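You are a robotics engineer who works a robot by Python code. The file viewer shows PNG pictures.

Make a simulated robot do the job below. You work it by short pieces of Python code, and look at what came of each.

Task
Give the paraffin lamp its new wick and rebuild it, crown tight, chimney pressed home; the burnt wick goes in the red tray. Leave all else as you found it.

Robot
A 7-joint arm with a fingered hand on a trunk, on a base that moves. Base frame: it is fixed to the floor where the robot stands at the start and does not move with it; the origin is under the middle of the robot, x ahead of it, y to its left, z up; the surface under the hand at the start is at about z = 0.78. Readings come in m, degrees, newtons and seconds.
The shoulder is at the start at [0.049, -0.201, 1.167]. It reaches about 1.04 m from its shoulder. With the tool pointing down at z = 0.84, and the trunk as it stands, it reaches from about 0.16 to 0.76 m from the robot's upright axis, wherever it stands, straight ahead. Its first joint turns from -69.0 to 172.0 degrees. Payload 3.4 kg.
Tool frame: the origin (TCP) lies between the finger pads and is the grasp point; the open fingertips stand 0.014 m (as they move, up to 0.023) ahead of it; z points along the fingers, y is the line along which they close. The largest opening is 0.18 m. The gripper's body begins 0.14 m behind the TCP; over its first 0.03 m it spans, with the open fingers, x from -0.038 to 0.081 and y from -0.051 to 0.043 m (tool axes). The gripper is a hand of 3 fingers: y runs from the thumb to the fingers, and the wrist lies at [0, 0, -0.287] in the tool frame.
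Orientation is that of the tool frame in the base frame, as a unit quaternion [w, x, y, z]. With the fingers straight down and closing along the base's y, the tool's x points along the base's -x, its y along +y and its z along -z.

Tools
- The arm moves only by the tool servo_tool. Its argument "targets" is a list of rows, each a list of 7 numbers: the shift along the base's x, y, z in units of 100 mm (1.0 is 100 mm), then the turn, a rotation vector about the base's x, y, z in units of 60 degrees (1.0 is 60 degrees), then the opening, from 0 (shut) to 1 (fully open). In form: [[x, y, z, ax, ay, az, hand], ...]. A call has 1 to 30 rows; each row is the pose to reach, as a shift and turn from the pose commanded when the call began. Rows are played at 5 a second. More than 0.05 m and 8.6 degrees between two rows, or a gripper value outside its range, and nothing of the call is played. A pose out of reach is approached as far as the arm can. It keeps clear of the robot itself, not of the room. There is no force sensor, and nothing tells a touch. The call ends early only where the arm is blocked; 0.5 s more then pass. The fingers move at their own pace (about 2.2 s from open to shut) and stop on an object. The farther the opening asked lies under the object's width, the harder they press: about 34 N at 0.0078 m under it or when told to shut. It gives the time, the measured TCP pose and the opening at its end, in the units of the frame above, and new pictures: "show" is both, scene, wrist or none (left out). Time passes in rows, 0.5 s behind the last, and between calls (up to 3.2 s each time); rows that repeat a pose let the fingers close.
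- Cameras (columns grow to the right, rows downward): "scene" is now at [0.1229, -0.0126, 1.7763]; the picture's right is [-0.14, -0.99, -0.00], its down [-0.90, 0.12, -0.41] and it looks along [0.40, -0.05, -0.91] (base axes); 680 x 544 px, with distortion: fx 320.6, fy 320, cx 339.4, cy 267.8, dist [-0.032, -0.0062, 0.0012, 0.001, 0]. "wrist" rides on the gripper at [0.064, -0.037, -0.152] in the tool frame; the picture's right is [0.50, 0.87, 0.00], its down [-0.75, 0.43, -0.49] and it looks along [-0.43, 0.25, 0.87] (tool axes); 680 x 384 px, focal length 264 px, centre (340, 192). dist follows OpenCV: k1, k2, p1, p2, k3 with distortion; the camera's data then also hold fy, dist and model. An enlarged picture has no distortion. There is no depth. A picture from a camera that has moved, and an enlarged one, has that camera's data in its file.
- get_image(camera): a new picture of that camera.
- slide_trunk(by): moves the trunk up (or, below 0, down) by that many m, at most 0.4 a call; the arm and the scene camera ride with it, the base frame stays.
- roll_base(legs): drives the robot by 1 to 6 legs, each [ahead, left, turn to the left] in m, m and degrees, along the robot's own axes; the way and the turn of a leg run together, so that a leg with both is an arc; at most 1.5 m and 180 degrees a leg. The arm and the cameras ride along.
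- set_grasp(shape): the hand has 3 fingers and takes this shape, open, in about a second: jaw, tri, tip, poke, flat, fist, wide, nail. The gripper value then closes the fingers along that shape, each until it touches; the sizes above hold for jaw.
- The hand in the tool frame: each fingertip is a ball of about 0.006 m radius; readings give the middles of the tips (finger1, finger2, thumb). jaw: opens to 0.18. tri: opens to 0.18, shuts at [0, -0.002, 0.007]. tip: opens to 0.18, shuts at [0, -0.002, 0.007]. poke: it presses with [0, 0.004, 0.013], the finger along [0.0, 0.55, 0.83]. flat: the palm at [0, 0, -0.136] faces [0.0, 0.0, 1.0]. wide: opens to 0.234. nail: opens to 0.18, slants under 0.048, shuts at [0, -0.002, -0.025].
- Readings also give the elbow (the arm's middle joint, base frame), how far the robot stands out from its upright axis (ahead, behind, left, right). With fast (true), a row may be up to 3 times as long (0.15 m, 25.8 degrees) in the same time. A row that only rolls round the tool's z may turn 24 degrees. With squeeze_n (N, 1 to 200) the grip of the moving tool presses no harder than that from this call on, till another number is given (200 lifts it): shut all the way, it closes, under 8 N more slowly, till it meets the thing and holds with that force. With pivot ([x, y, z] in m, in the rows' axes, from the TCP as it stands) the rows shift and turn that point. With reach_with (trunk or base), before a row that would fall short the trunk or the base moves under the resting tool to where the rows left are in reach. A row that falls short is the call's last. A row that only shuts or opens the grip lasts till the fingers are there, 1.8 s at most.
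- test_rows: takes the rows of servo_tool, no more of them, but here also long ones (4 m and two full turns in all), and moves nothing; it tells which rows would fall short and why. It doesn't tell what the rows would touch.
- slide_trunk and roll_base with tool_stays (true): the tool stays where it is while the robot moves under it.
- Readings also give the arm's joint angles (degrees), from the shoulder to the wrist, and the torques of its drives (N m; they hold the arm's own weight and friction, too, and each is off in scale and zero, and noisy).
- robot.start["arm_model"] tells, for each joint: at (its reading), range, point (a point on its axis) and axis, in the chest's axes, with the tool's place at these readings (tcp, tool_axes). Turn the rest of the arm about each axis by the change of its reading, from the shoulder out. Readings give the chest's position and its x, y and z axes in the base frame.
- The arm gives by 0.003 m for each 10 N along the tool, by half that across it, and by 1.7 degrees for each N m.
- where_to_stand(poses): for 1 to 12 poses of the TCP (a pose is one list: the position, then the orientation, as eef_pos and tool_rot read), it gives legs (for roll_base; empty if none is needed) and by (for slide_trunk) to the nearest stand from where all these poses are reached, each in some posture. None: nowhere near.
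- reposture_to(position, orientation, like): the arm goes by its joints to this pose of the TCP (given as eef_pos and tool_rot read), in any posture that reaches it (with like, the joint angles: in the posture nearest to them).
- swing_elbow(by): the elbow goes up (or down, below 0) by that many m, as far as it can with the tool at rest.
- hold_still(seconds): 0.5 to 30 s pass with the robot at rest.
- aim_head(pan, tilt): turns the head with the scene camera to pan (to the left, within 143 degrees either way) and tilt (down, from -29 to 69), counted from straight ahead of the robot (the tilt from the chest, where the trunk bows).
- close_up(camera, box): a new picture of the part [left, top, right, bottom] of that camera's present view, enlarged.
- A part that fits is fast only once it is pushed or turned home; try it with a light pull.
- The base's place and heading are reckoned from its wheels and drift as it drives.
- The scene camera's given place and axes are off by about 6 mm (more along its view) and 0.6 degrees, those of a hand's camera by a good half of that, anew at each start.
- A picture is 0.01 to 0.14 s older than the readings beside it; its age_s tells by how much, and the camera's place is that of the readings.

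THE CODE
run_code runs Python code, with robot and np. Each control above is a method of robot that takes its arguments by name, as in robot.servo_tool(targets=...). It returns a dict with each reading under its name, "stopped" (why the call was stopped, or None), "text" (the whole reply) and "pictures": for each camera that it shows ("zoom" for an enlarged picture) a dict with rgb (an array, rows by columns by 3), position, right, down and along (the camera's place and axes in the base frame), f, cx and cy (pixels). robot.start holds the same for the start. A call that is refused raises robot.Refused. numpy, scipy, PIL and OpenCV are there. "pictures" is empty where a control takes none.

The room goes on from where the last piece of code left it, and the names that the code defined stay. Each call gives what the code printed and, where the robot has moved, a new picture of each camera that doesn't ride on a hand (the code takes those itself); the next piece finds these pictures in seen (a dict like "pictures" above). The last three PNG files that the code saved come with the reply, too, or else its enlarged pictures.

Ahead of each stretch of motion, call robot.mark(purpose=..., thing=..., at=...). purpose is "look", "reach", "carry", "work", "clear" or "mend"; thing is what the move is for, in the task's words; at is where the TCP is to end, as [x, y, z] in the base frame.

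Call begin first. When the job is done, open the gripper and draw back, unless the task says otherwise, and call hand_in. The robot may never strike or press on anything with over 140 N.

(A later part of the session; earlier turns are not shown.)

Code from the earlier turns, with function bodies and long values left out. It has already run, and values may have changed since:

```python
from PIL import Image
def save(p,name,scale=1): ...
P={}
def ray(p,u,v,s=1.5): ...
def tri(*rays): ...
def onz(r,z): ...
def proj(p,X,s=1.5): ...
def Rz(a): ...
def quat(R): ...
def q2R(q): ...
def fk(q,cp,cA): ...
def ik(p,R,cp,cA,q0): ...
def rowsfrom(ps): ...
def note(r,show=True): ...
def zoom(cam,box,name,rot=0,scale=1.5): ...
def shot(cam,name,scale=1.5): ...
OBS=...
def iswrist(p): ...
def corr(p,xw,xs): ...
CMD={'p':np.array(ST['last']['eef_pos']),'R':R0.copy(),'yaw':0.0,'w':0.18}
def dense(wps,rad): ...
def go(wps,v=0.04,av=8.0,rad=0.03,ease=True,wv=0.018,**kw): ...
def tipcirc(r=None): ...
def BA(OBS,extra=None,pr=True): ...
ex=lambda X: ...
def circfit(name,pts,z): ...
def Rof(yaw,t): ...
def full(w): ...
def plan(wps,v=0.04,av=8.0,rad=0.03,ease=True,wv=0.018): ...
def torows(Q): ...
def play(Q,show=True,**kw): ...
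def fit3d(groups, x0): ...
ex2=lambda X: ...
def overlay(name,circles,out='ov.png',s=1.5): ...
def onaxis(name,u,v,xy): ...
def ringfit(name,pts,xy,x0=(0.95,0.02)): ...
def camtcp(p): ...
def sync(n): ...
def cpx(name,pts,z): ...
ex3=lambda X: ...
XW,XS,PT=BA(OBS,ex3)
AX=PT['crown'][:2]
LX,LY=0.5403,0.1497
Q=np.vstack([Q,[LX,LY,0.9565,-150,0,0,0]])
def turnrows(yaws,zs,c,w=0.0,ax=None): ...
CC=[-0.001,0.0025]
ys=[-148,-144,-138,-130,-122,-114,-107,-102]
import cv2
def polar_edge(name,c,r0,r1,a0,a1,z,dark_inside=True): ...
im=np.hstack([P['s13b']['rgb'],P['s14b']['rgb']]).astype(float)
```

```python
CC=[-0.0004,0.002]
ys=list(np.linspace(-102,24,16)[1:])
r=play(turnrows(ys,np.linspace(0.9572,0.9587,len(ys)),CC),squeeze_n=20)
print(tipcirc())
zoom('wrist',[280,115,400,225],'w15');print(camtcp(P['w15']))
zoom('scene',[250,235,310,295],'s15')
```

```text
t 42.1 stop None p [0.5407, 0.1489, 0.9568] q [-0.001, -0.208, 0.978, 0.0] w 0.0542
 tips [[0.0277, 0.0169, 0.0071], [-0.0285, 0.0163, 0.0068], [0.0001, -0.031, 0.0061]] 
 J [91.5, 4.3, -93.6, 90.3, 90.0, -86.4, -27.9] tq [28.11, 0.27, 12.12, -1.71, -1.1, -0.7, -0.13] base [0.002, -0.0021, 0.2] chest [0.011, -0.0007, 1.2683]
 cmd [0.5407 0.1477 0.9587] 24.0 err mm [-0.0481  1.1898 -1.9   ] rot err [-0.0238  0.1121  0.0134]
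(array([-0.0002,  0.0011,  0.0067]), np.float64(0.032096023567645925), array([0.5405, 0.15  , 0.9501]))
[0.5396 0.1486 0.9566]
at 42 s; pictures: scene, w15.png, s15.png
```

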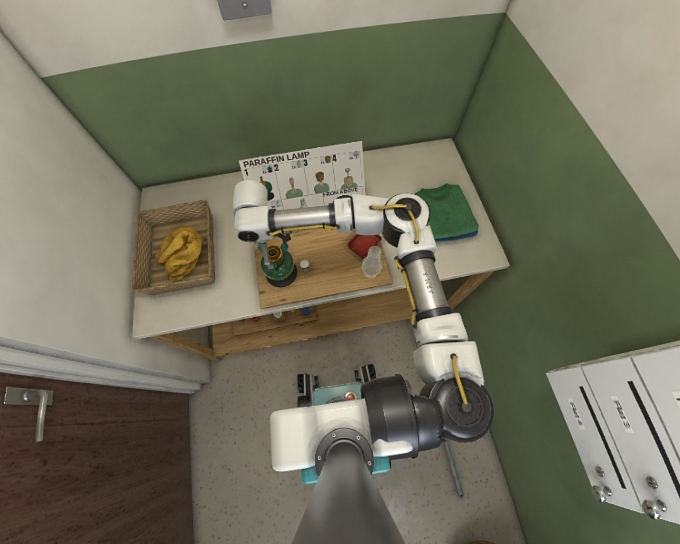

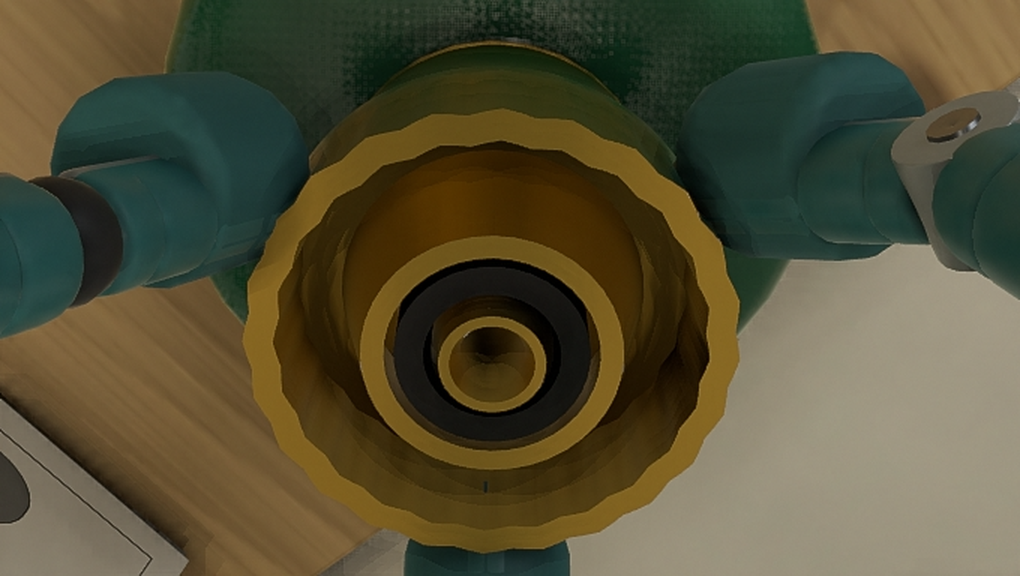

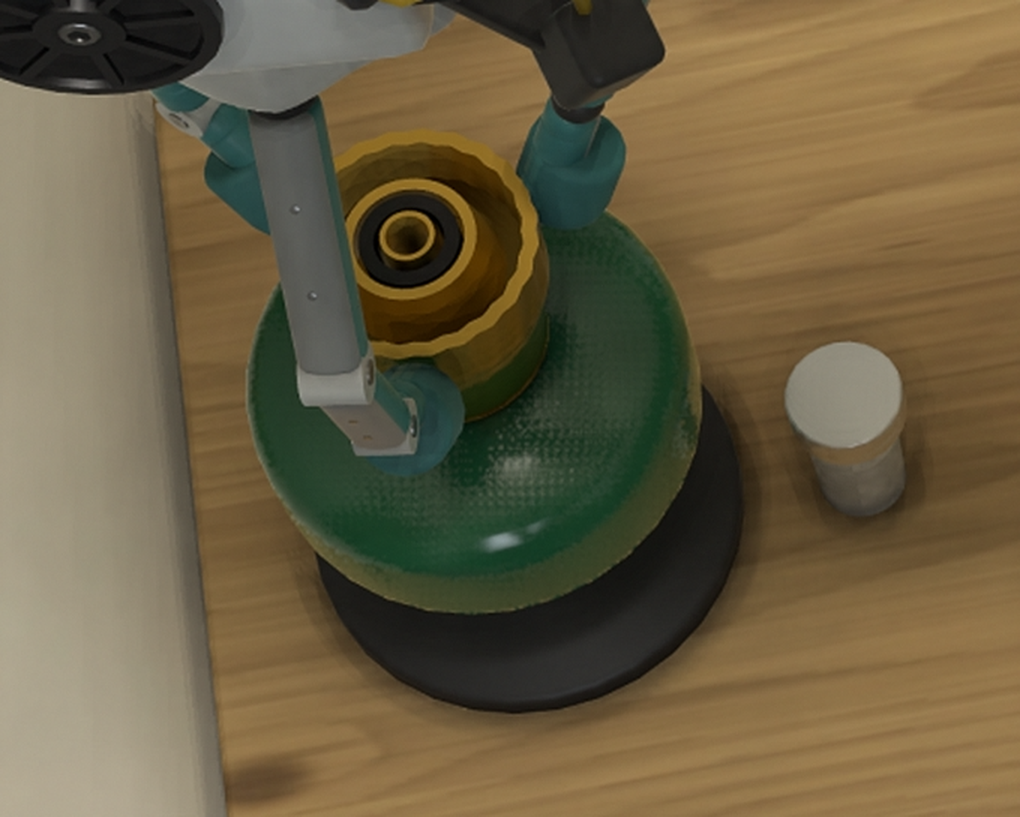

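```python
CC=[-0.0003,0.0015]
ys=list(np.linspace(24,158,17)[1:])
r=play(turnrows(ys,np.linspace(0.9587,0.9604,len(ys)),CC))
print(tipcirc())
zoom('wrist',[280,115,400,225],'w16');print(camtcp(P['w16']))
zoom('scene',[250,235,310,295],'s16')
print([l for l in r['text'].split('\n') if 'allow' in l])
```

```text
t 45.9 stop None p [0.5409, 0.1505, 0.9595] q [0.001, 0.982, -0.191, -0.003] w 0.0542
 tips [[0.0282, 0.0162, 0.0071], [-0.0285, 0.0163, 0.0068], [0.0001, -0.031, 0.0061]] 
 J [91.1, 3.7, -93.2, 89.3, 89.9, -87.0, -162.3] tq [29.15, 1.96, 14.24, -0.86, -1.77, -0.33, -0.1] base [0.002, -0.0021, 0.2] chest [0.0121, -0.0009, 1.2716]
 cmd [0.5411 0.151  0.9604] 158.0 err mm [-0.2401 -0.4784 -0.9   ] rot err [-0.0469  0.3592 -0.0133]
(array([-0.0002,  0.0011,  0.0067]), np.float64(0.03213041516494872), array([0.5403, 0.1495, 0.9528]))
[0.5414 0.1498 0.9588]
["joints allow a turn about the tool's z of: [340.0, -10.0]"]
at 46 s; pictures: scene, w16.png, s16.png
```

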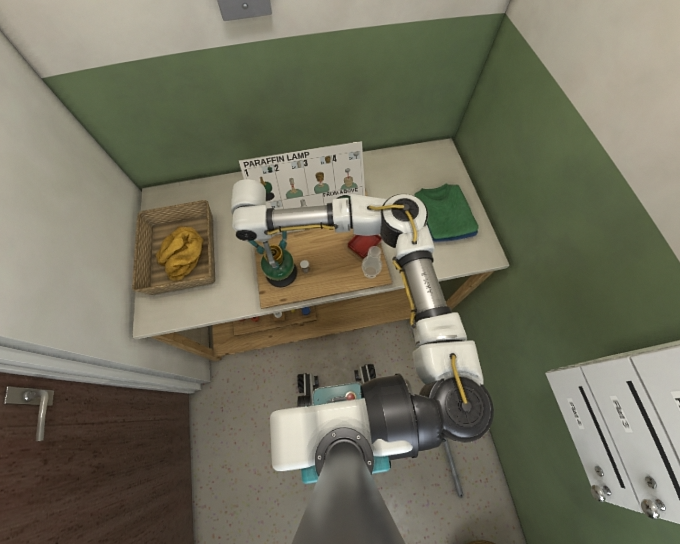

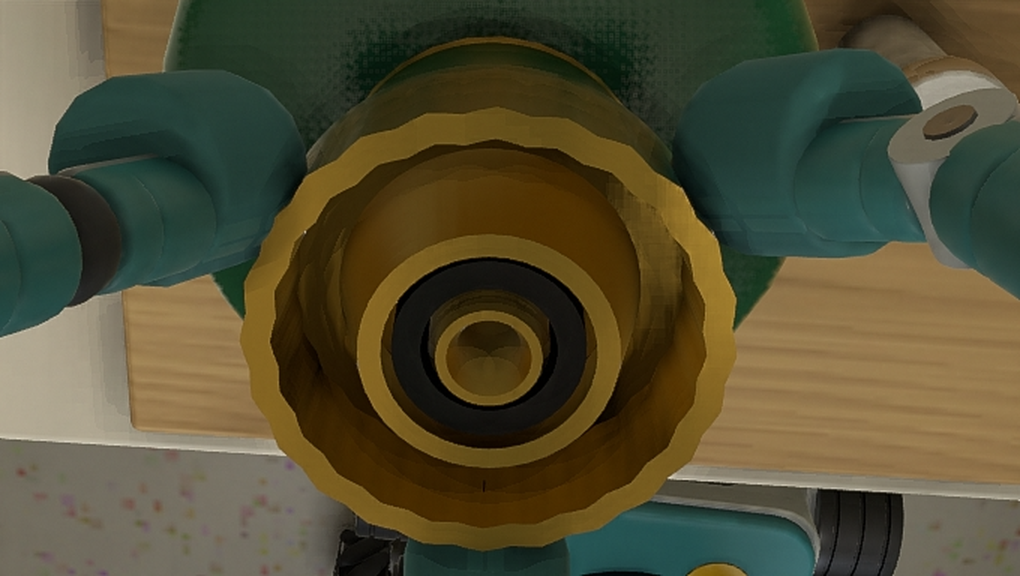

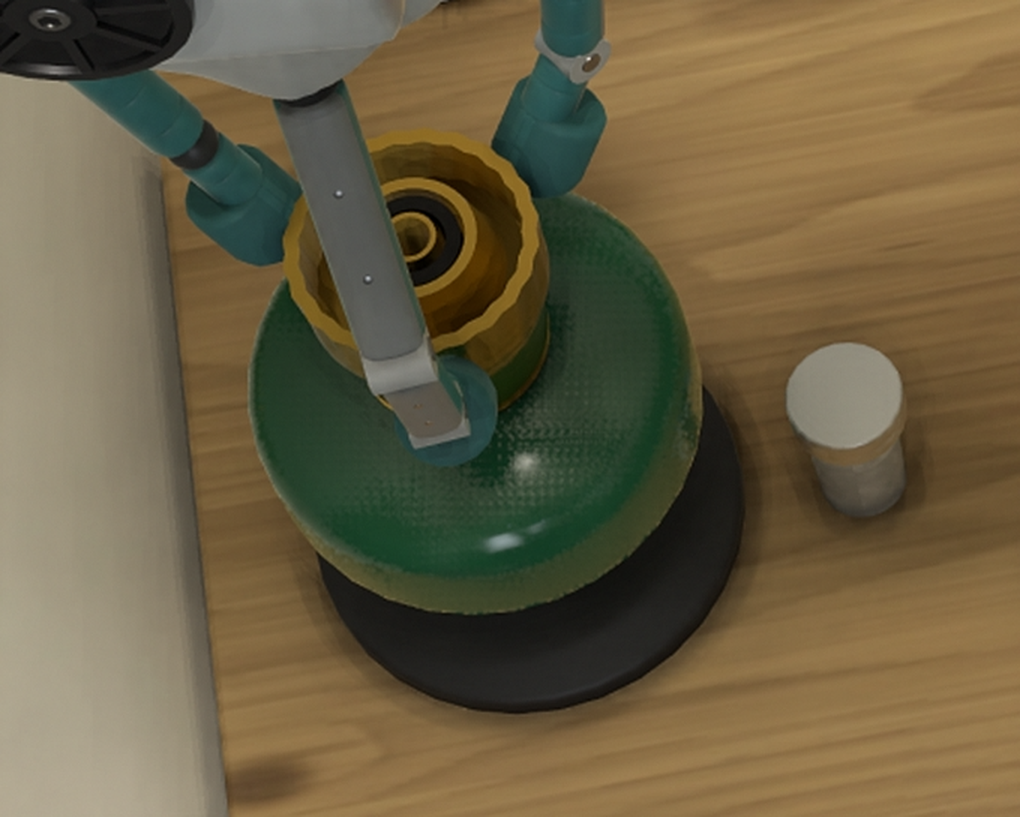

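```python
def regrip(y1,z,wopen=0.076,sq=20,z0=None):
    y0=CMD['yaw'];p=[LX,LY,z]
    rows=[p+[y0,wopen,0,0]]
    n=int(np.ceil(abs(y1-y0)/23.5))+1
    k=np.arange(n);sp=np.minimum(1,np.minimum((k+1)/2,(n-k)/2));s=np.cumsum(sp)/sp.sum()
    rows+=[p+[y0+(y1-y0)*t,wopen,0,0] for t in s]
    return np.array(rows)
robot.mark(purpose='work',thing='crown',at=[LX,LY,0.96])
c=CMD['p'].copy()
r=play([[c[0],c[1],c[2],158,0.076]],show=False)
Q=regrip(-160,0.9596);print(np.diff(Q[:,3]).round(1))
Q=np.vstack([Q,[LX,LY,0.9596,-160,0.068,0,0]])
r=play(Q)
zoom('wrist',[280,115,400,225],'w17');print(camtcp(P['w17']))
```

```text
[-11.4 -22.7 -22.7 -22.7 -22.7 -22.7 -22.7 -22.7 -22.7 -22.7 -22.7 -22.7 -22.7 -22.7 -11.4]
t 51.6 stop None p [0.5397, 0.1493, 0.9592] q [-0.002, 0.985, 0.175, -0.001] w 0.0691
 tips [[0.0356, 0.0198, 0.0073], [-0.0349, 0.0205, 0.0072], [0.0004, -0.0416, 0.0068]] 
 J [92.7, 4.1, -94.0, 90.1, 91.3, -85.9, 155.9] tq [26.33, -0.49, 12.27, -0.27, -0.81, 0.13, -0.05] base [0.002, -0.0021, 0.2] chest [0.0117, -0.0018, 1.2663]
 cmd [0.5403 0.1497 0.9596] -160.0 err mm [-0.6 -0.4 -0.4] rot err [0.2057 0.1526 0.1487]
[0.5412 0.1498 0.9579]
at 52 s; pictures: scene, w17.png
```

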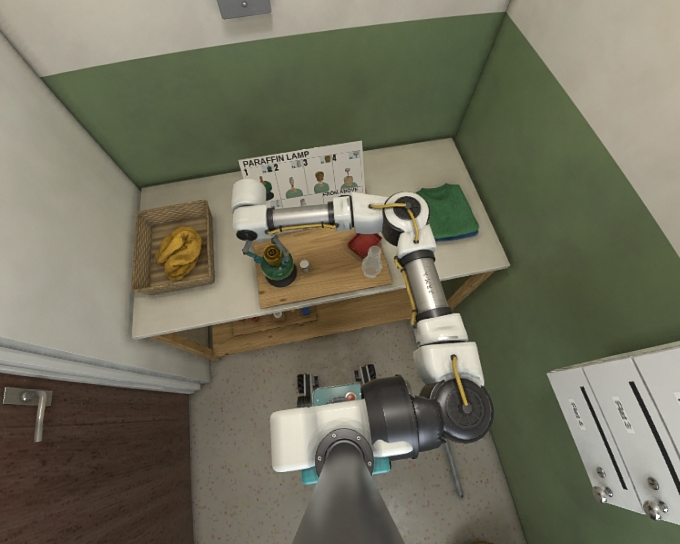

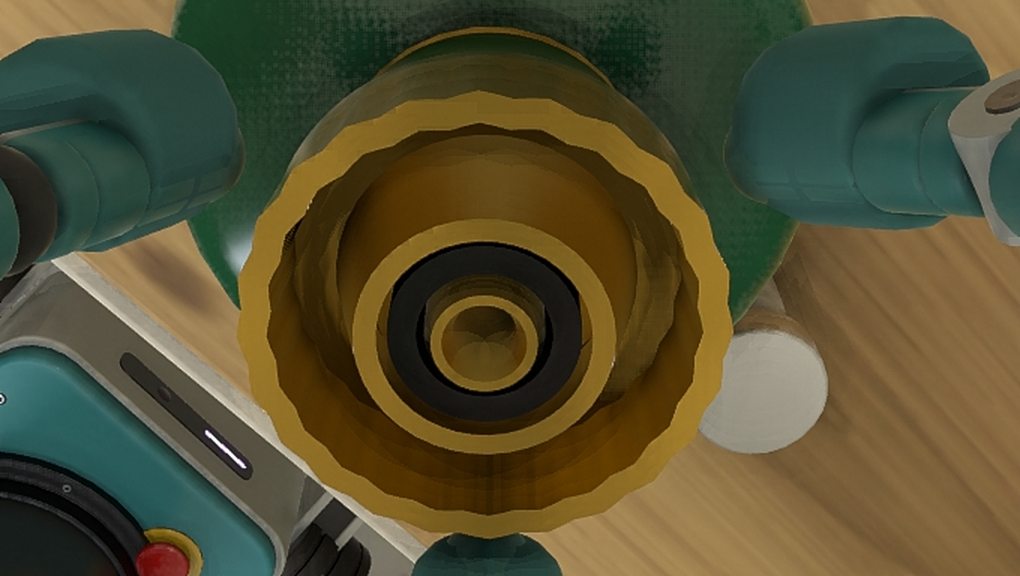

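```python
CC=[-0.0003,0.001]
ys=[-160,-156]+list(np.linspace(-149,-48,13))
Q=np.vstack([[LX,LY,0.9596,-160,0,0,0],turnrows(ys,np.linspace(0.9605,0.9635,len(ys)),CC)])
r=play(Q,squeeze_n=15)
print(tipcirc())
zoom('wrist',[280,115,400,225],'w18');print(camtcp(P['w18']))
```

```text
t 55.9 stop None p [0.5403, 0.1494, 0.9607] q [-0.002, 0.407, 0.914, 0.0] w 0.0544
 tips [[0.0296, 0.0175, 0.0067], [-0.0282, 0.0169, 0.0073], [0.0001, -0.0312, 0.0057]] 
 J [92.2, 4.1, -93.9, 90.3, 90.8, -86.2, 44.2] tq [29.96, 0.84, 14.03, -0.35, -0.57, -0.13, -0.13] base [0.002, -0.0021, 0.2] chest [0.013, -0.0002, 1.2696]
 cmd [0.5394 0.1493 0.9635] -48.0 err mm [ 0.9439  0.1462 -2.8   ] rot err [ 0.0932  0.2093 -0.0064]
(array([0.0009, 0.0016, 0.0066]), np.float64(0.03283224543592759), array([0.5409, 0.1511, 0.9541]))
[0.5396 0.1493 0.9597]
at 56 s; pictures: scene, w18.png
```

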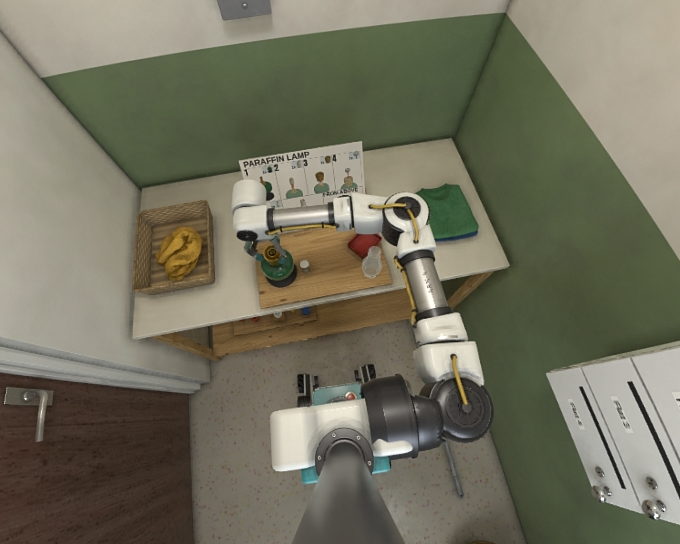

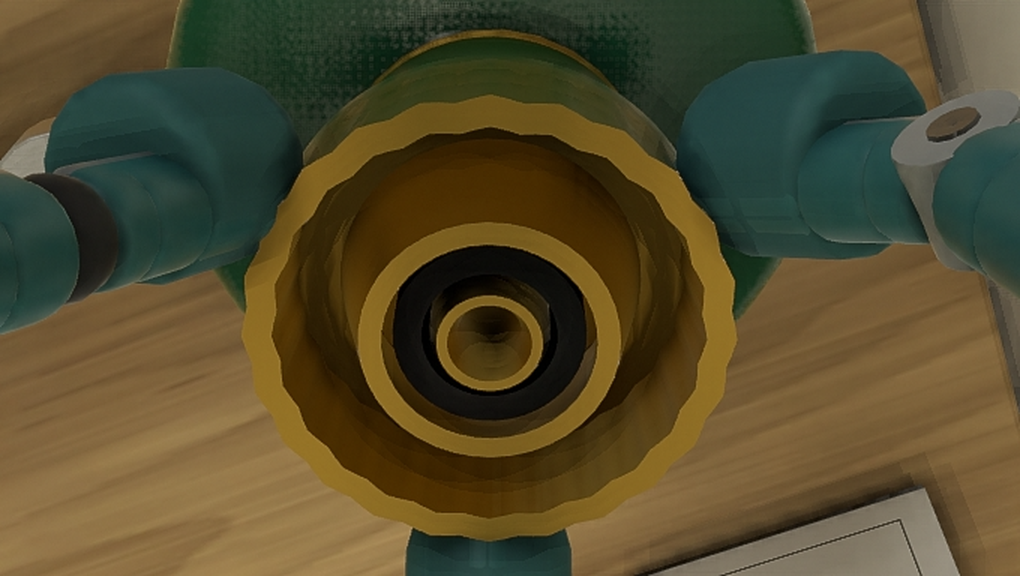

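```python
CC=[0.0,0.001]
ys=list(np.linspace(-48,56,14)[1:])
r=play(turnrows(ys,np.linspace(0.9635,0.9644,len(ys)),CC))
print(tipcirc())
zoom('wrist',[280,115,400,225],'w19');print(camtcp(P['w19']))
```

```text
t 59.1 stop None p [0.5419, 0.1485, 0.9619] q [0.001, -0.47, 0.883, 0.0] w 0.0547
 tips [[0.0296, 0.0175, 0.0067], [-0.0282, 0.0169, 0.0073], [0.0001, -0.0312, 0.0057]] 
 J [91.8, 4.3, -92.6, 90.5, 90.0, -87.3, -59.9] tq [30.83, 1.5, 14.67, -1.04, -2.14, -0.53, -0.04] base [0.002, -0.0021, 0.2] chest [0.0124, -0.0001, 1.266]
 cmd [0.5411 0.1491 0.9644] 56.0 err mm [ 0.771  -0.6408 -2.5   ] rot err [ 0.0538 -0.1011  0.0506]
(array([0.0009, 0.0016, 0.0066]), np.float64(0.03283224543592759), array([0.5401, 0.1487, 0.9553]))
[0.5417 0.1509 0.9611]
at 59 s; pictures: scene, w19.png
```

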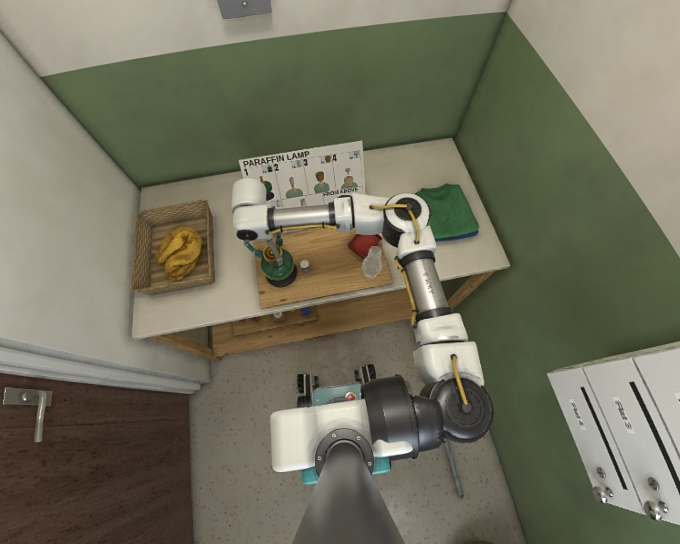

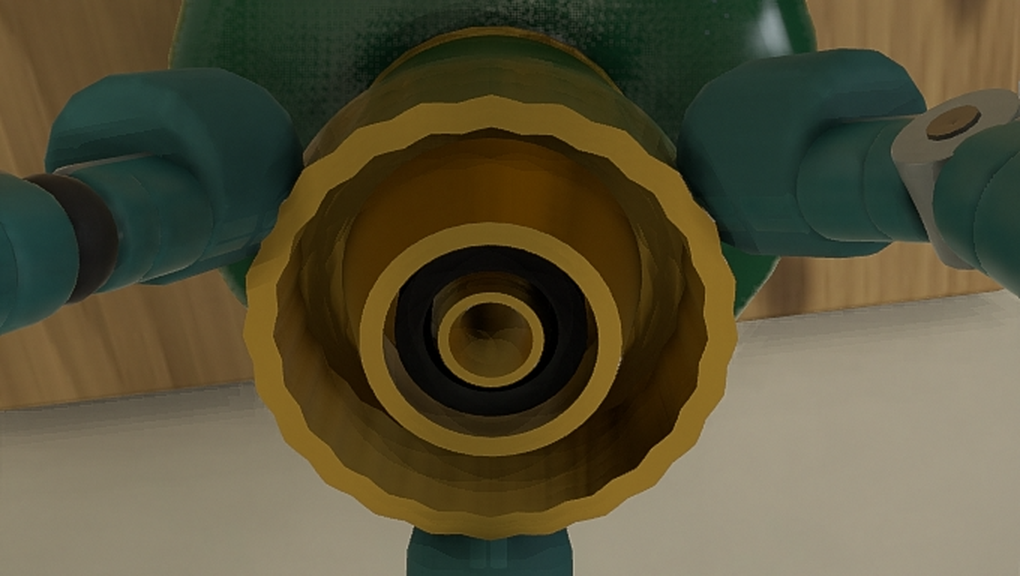

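```python
ys=list(np.linspace(56,160,14)[1:])
r=play(turnrows(ys,np.linspace(0.9644,0.9654,len(ys)),CC))
print(tipcirc())
zoom('wrist',[280,115,400,225],'w20');print(camtcp(P['w20']))
```

```text
t 62.3 stop None p [0.5405, 0.15, 0.962] q [0.0, 0.985, -0.174, -0.001] w 0.0545
 tips [[0.0281, 0.0173, 0.0068], [-0.0287, 0.0167, 0.0066], [0.0001, -0.0312, 0.0057]] 
 J [91.2, 3.8, -92.3, 89.7, 89.9, -87.8, -164.1] tq [31.45, 0.4, 15.83, -0.78, -2.14, 0.32, -0.13] base [0.002, -0.0021, 0.2] chest [0.0115, -0.0013, 1.2685]
 cmd [0.5406 0.1506 0.9654] 160.0 err mm [-0.142  -0.6397 -3.4   ] rot err [ 0.0199  0.1128 -0.0359]
(array([-0.0001,  0.0013,  0.0064]), np.float64(0.03246829987161232), array([0.5399, 0.1489, 0.9556]))
[0.5412 0.1497 0.9615]
at 62 s; pictures: scene, w20.png
```

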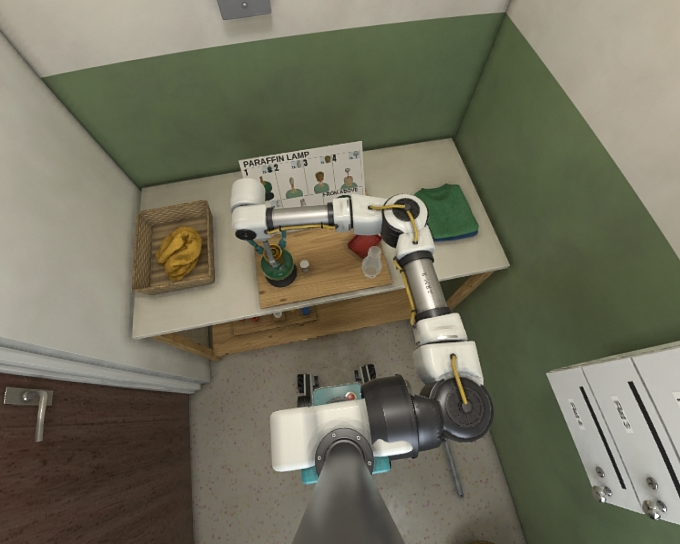

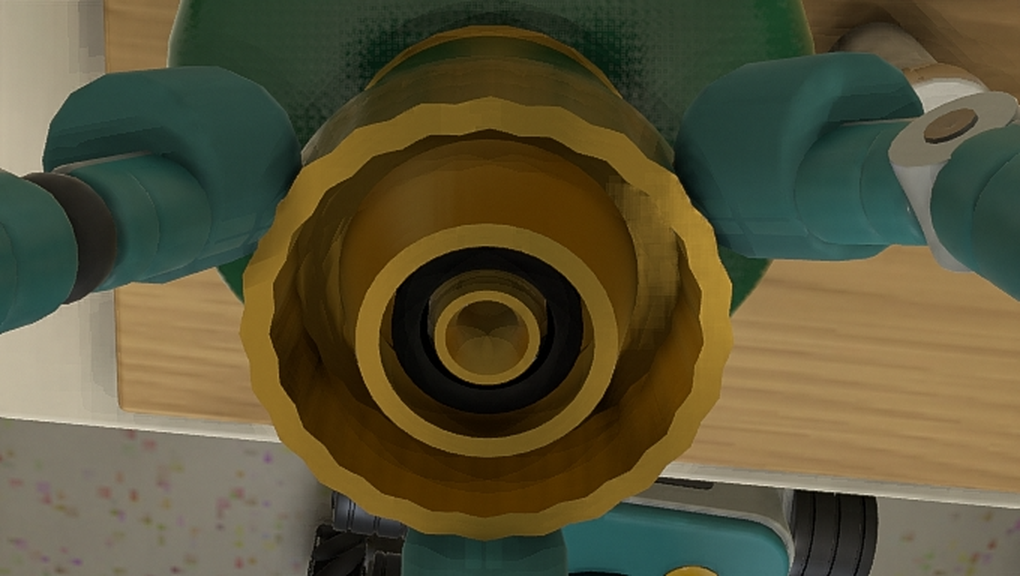

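```python
c=CMD['p'].copy()
Q=regrip(-160,0.9628)
Q=np.vstack([[c[0],c[1],0.963,160,0,0,0],[c[0],c[1],0.963,160,0.076,0,0],Q[1:],[LX,LY,0.9628,-160,0,0,0]])
Q[2:-1,:3]=Q[1,:3];Q[-1,:3]=[LX,LY,0.963]
Q=np.vstack([Q[:-1],[LX,LY,0.963,-160,0.068,0,0],Q[-1]])
r=play(Q,show=False)
ys=[-156]+list(np.linspace(-149,-48,13))
r=play(turnrows(ys,np.linspace(0.964,0.9668,len(ys)),CC))
print(tipcirc())
zoom('wrist',[280,115,400,225],'w21');print(camtcp(P['w21']))
```

```text
t 71.4 stop None p [0.5404, 0.1492, 0.9653] q [0.0, 0.407, 0.913, 0.002] w 0.0558
 tips [[0.0277, 0.0173, 0.0063], [-0.0278, 0.017, 0.0058], [0.0, -0.0319, 0.006]] 
 J [91.4, 4.1, -92.6, 90.3, 89.8, -87.3, 44.1] tq [26.02, -0.65, 11.9, -0.3, -0.77, 0.05, -0.03] base [0.002, -0.0021, 0.2] chest [0.0103, -0.0013, 1.2718]
 cmd [0.5396 0.149  0.9668] -48.0 err mm [ 0.8431  0.1691 -1.5   ] rot err [ 0.2095 -0.0933 -0.053 ]
(array([0.    , 0.0005, 0.006 ]), np.float64(0.032375091273469624), array([0.5407, 0.1496, 0.9593]))
[0.5395 0.1496 0.9655]
at 71 s; pictures: scene, w21.png
```

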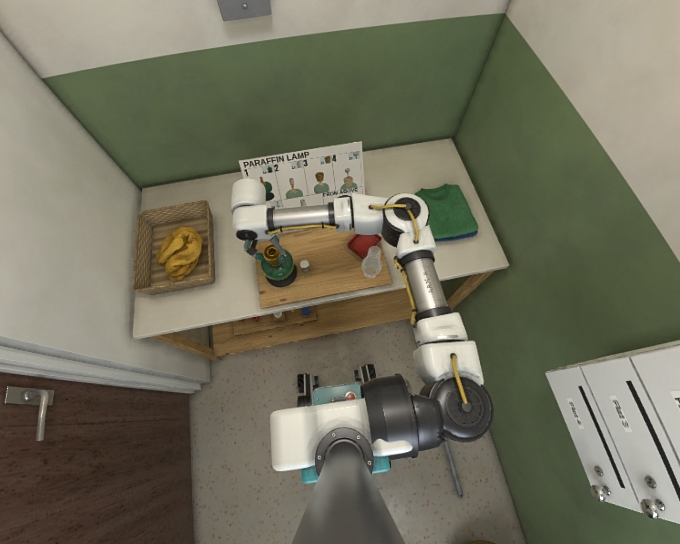

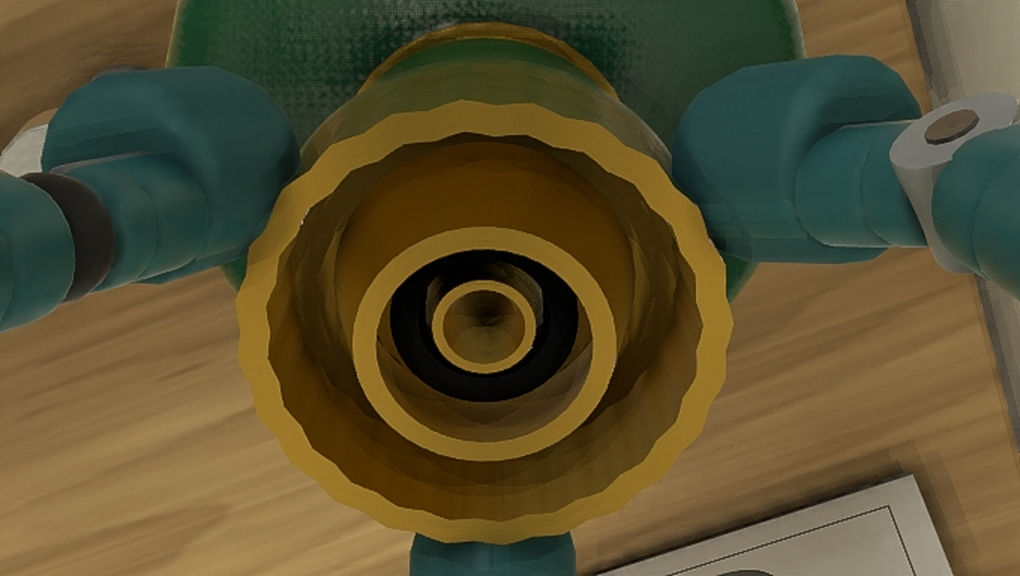

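```python
print('crown base',ringfit('w6_lamp',[(206,165),(225,128),(280,92),(360,68),(410,75)],AX,(0.905,0.023)))
c=CMD['p'].copy()
KX,KY=0.497,-0.055
robot.mark(purpose='carry',thing='crown',at=[KX,KY,0.843])
r=go([[c[0]+0.0002,c[1],1.04,-48,0]],v=0.014)
print(tipcirc())
zoom('wrist',[280,90,400,225],'w22');print(camtcp(P['w22']))
zoom('scene',[240,215,310,290],'s22')
```

```text
crown base (array([0.9077, 0.0244]), array([-0.4,  0.3, -0.4,  0.4,  0.1]))
t 73.2 stop None p [0.5416, 0.1485, 1.0379] q [0.001, 0.407, 0.913, 0.001] w 0.0558
 tips [[0.0268, 0.0173, 0.006], [-0.0278, 0.017, 0.0058], [0.0, -0.0319, 0.006]] 
 J [97.4, 4.0, -88.1, 89.5, 95.7, -92.3, 43.6] tq [27.4, 0.66, 12.64, -1.31, -0.76, 0.05, -0.02] base [0.002, -0.0021, 0.2] chest [0.0116, -0.0019, 1.2692]
 cmd [0.5398 0.149  1.04  ] -48.0 err mm [ 1.8431 -0.5309 -2.1   ] rot err [ 0.0581 -0.1514 -0.053 ]
(array([-0.0004,  0.0002,  0.0059]), np.float64(0.03212345503599759), array([0.5421, 0.1484, 1.032 ]))
[0.5413 0.1499 1.0392]
at 73 s; pictures: scene, w22.png, s22.png
```

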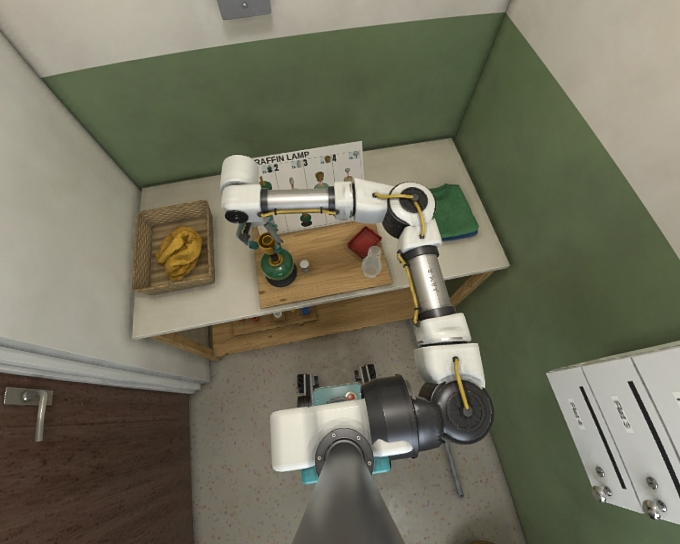

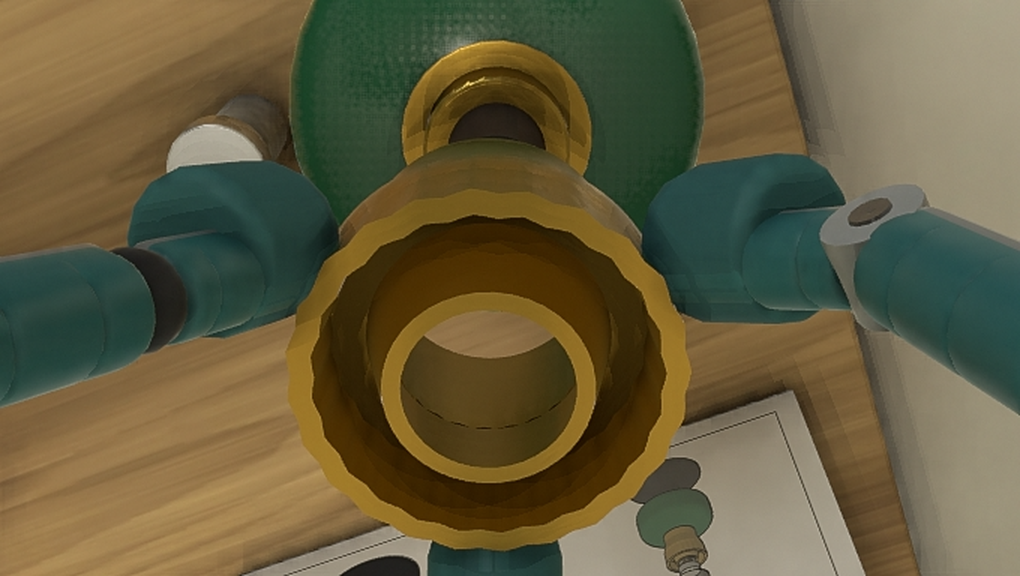

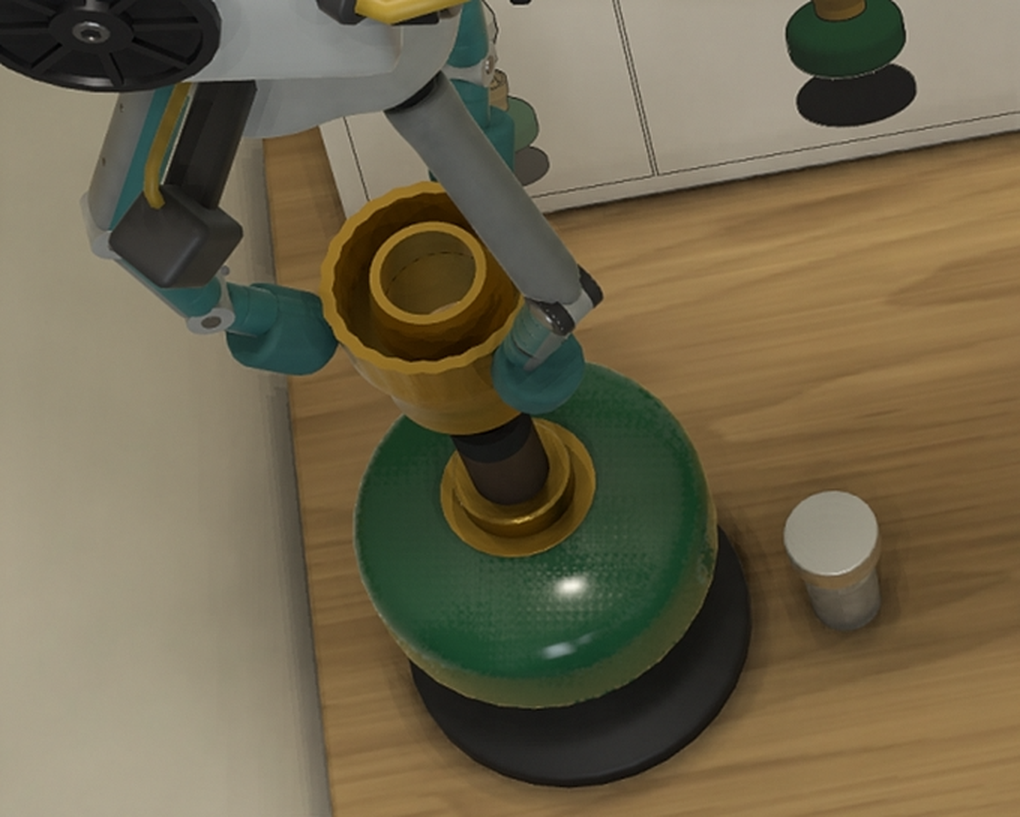

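```python
Q=plan([[0.51,0.0,1.03,-58,0],[KX,KY,0.95,-60,0],[KX,KY,0.852,-60,0]],v=0.035,rad=[0.05,0.035])
Q=np.vstack([Q]+[[KX,KY,z,-60,0,0,0] for z in [0.846,0.842,0.840]])
r=play(Q)
print(tipcirc())
zoom('wrist',[280,90,400,225],'w23');print(camtcp(P['w23']))
zoom('scene',[250,235,310,295],'s23')
zoom('scene',[295,225,395,305],'s23b')
```

```text
t 76.5 stop None p [0.4954, -0.0545, 0.841] q [0.001, 0.501, 0.865, 0.001] w 0.0559
 tips [[0.0272, 0.0157, 0.0052], [-0.0278, 0.017, 0.0058], [-0.0004, -0.0332, 0.0063]] 
 J [81.9, 33.3, -101.0, 115.4, 75.4, -79.1, 54.3] tq [21.1, -0.54, 10.34, 1.25, -0.65, 0.39, -0.05] base [0.0021, -0.0021, 0.2] chest [0.0106, -0.0044, 1.2672]
 cmd [ 0.497 -0.055  0.84 ] -60.0 err mm [-1.6  0.5  1. ] rot err [ 0.042  -0.1566 -0.1581]
(array([-0.0007, -0.0008,  0.0058]), np.float64(0.03241259663000732), array([ 0.4951, -0.0555,  0.8352]))
[ 0.4958 -0.0546  0.8403]
at 76 s; pictures: scene, w23.png, s23.png, s23b.png
```

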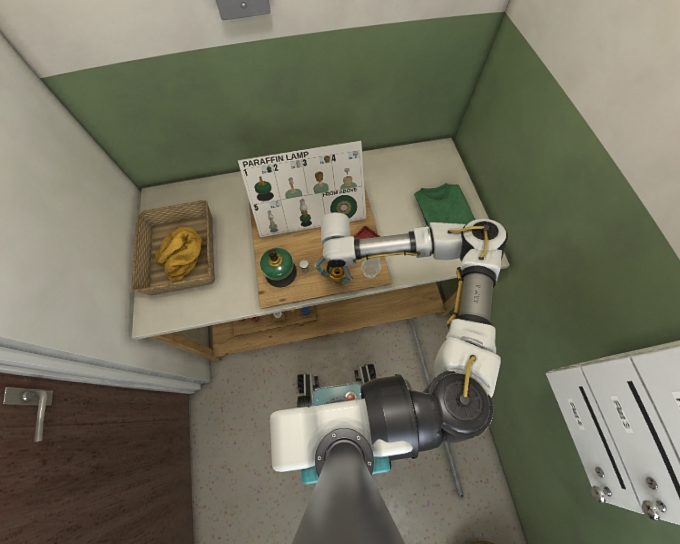

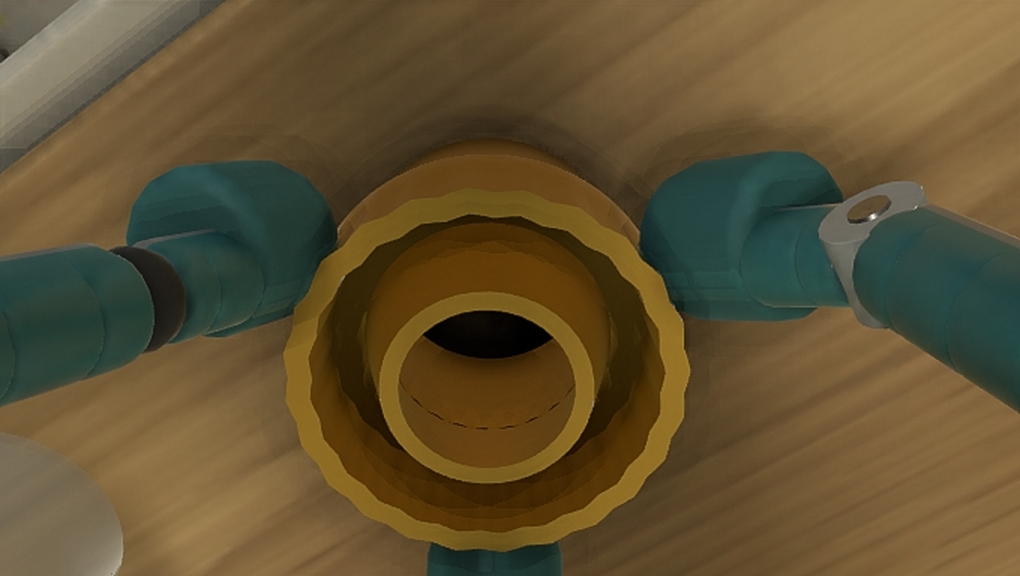

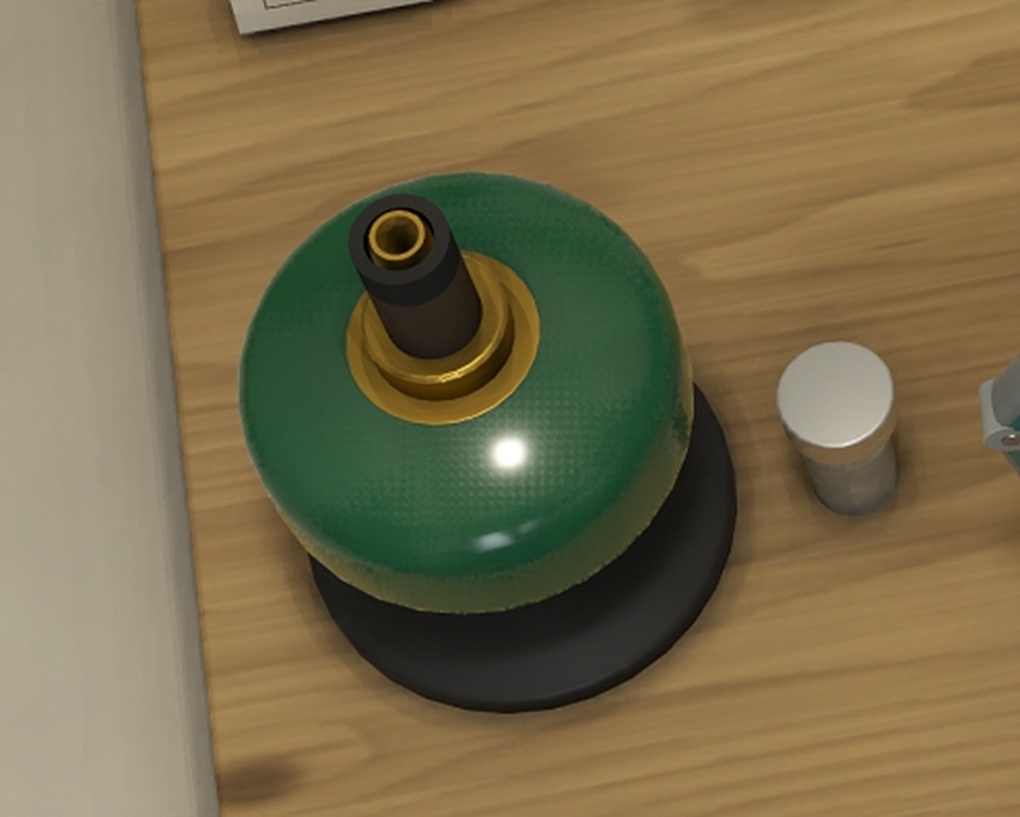

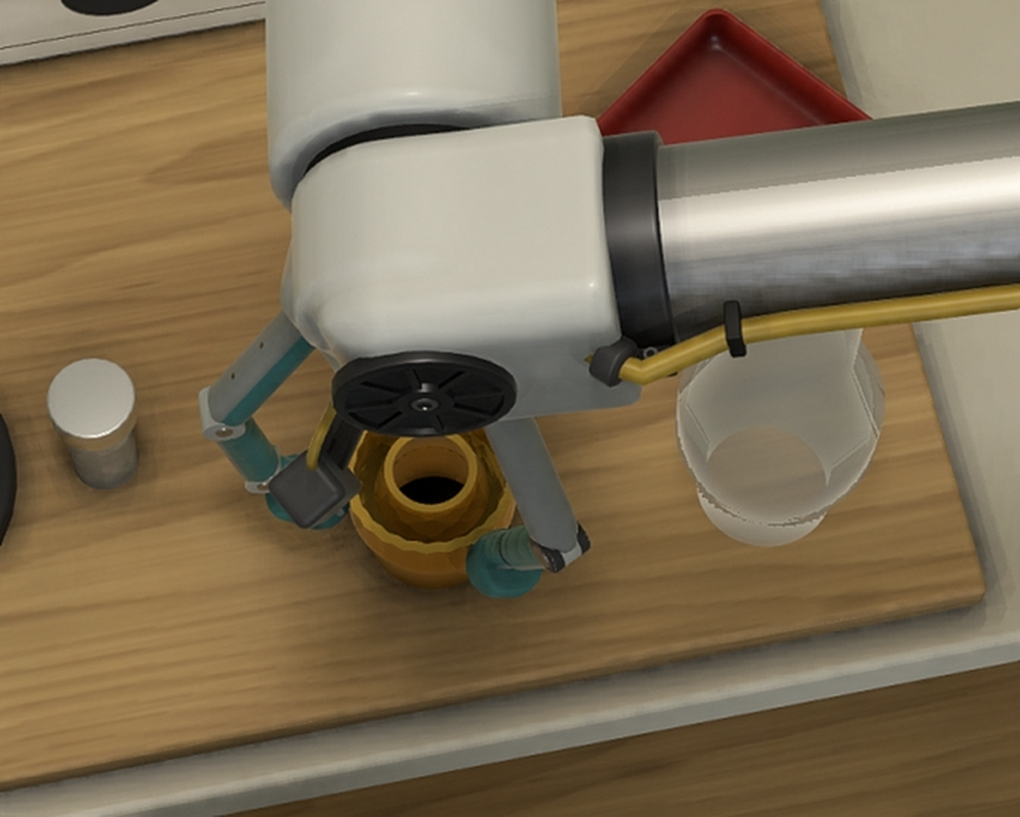

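```python
robot.mark(purpose='clear',thing='crown',at=[KX,KY,0.90])
r=play([[KX,KY,0.840,-60,0.074]],show=False)
zoom('wrist',[280,90,400,225],'w24');sync('w24')
robot.mark(purpose='reach',thing='burnt wick',at=[LX,LY,0.957])
Q=plan([[KX,KY,0.90,-60,0.074],[KX+0.005,KY+0.025,1.0,-50,0.06],[LX,LY,1.012,0,0.046],[LX,LY,0.984,0,0.044]],v=0.04,rad=[0.01,0.04,0.02])
r=play(Q)
zoom('wrist',[280,100,400,210],'w25');sync('w25');print(P['w25']['eef'])
```

```text
t 80.6 stop None p [0.5397, 0.1498, 0.9824] q [0.001, 0.001, 1.0, 0.0] w 0.0431
 tips [[0.0243, 0.0134, 0.0073], [-0.0246, 0.0135, 0.008], [0.0, -0.029, 0.0078]] 
 J [92.7, 4.1, -90.8, 90.3, 91.1, -89.3, -3.7] tq [25.72, 1.28, 11.37, 0.15, -0.73, 0.16, 0.04] base [0.002, -0.0021, 0.2] chest [0.012, -0.0008, 1.2681]
 cmd [0.5403 0.1497 0.984 ] 0.0 err mm [-0.6  0.1 -1.6] rot err [ 0.     -0.1146 -0.1146]
[0.54   0.1509 0.9833]
at 81 s; pictures: scene, w24.png, w25.png
```

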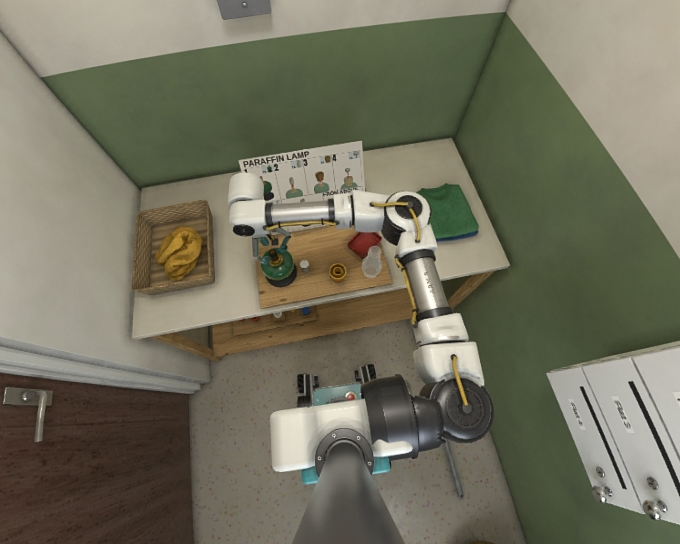

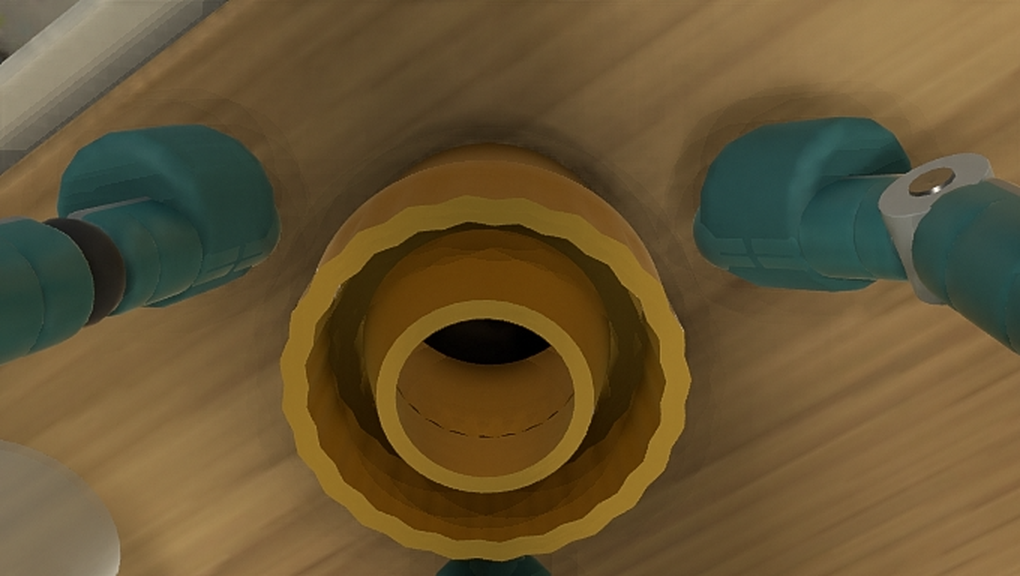

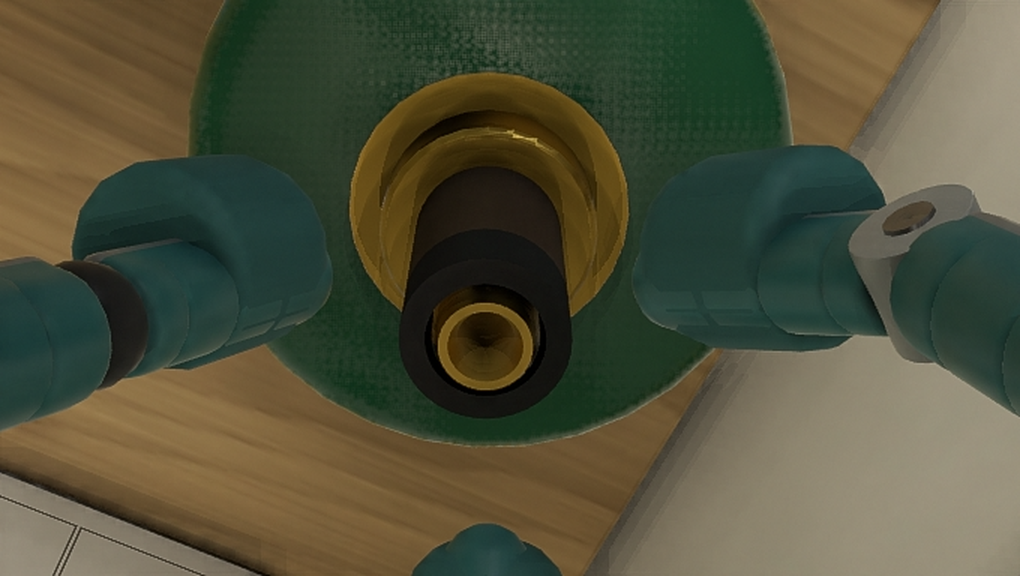

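```python
OBS['tube']=[cpx('w25',[(437,346),(533,346),(485,302),(485,390)],0.963),cpx('w12',[(444,333),(539,333),(491,290),(491,378)],0.963)]
ex4=lambda X:ex3(X)+list((X['crown'][:2]-X['tube'][:2])/0.0003)
XW,XS,PT=BA(OBS,ex4,pr=False);print(XW[:3],np.degrees(XW[3:]),PT['tube'],PT['crown'],PT['spr'])
AX=PT['tube'][:2]
print('wick top',ringfit('w25',[(399,338),(572,338),(485,259),(485,418)],AX,(0.96,0.012)))
print('wick bot',ringfit('w25',[(489,167),(440,185),(538,185),(420,212),(557,212)],AX,(0.917,0.011)))
print('collar top',ringfit('w25',[(381,225),(597,225),(489,129),(412,160),(566,160)],AX,(0.917,0.018)))
print('flange',ringfit('w25',[(350,205),(629,205),(489,72),(390,112),(590,112)],AX,(0.908,0.024)))
print('crown parked',circfit('w24',[(281,385),(691,385),(487,196),(485,560),(335,250),(635,250),(335,505),(635,505)],0.844))
robot.mark(purpose='reach',thing='burnt wick',at=[LX,LY,0.957])
Q=plan([[LX,LY-0.0006,0.97,0,0.040],[LX,LY-0.0006,0.957,0,0.033]],v=0.014,rad=0.004)
Q=np.vstack([Q,[LX,LY-0.0006,0.957,0,0,0,0]])
r=play(Q,squeeze_n=6)
print(tipcirc())
zoom('wrist',[280,115,400,225],'w26');sync('w26');print(P['w26']['eef'])
```

```text
w25 [0.5409 0.1516 0.963 ] 0.0065 [ 0.  0. -0. -0.]
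w12 [0.5403 0.1492 0.963 ] 0.0065 [-0. -0.  0.  0.]
[ 0.0025 -0.0013 -0.0002] [ 0.0125  0.2364 -0.0973] [0.5403 0.1502 0.9648] [0.5402 0.15   0.9579] [0.5401 0.1499 0.9802]
wick top (array([0.9634, 0.0117]), array([-1.,  1., -0.,  0.]))
wick bot (array([0.9232, 0.0118]), array([ 0. , -0.7,  0.7, -1. ,  0.9]))
collar top (array([0.9217, 0.0174]), array([-1. ,  1.1, -0. , -0.8,  0.8]))
flange (array([0.91  , 0.0235]), array([-1. ,  1. , -0.1, -0.8,  0.9]))
crown parked (array([ 0.4964, -0.0528,  0.844 ]), np.float64(0.03), array([-0.0002, -0.    , -0.0003, -0.0003,  0.0001,  0.0003,  0.0004,  0.    ]))
t 83.1 stop None p [0.54, 0.1451, 0.9578] q [0.001, 0.001, 1.0, 0.001] w 0.0201
 tips [[0.0139, 0.0082, 0.0071], [-0.0141, 0.0083, 0.0069], [0.0001, -0.0142, 0.006]] 
 J [91.3, 4.3, -93.0, 90.5, 89.6, -87.0, -3.6] tq [26.69, -0.5, 11.4, -0.65, -0.64, -0.04, -0.03] base [0.002, -0.0021, 0.2] chest [0.0121, -0.001, 1.2681]
 cmd [0.5403 0.1491 0.957 ] 0.0 err mm [-0.3 -4.   0.8] rot err [ 0.1146 -0.1146 -0.1146]
(array([-0.0001,  0.0014,  0.0067]), np.float64(0.015590819115916576), array([0.5401, 0.1465, 0.9511]))
[0.5408 0.1484 0.9556]
at 83 s; pictures: scene, w26.png
```

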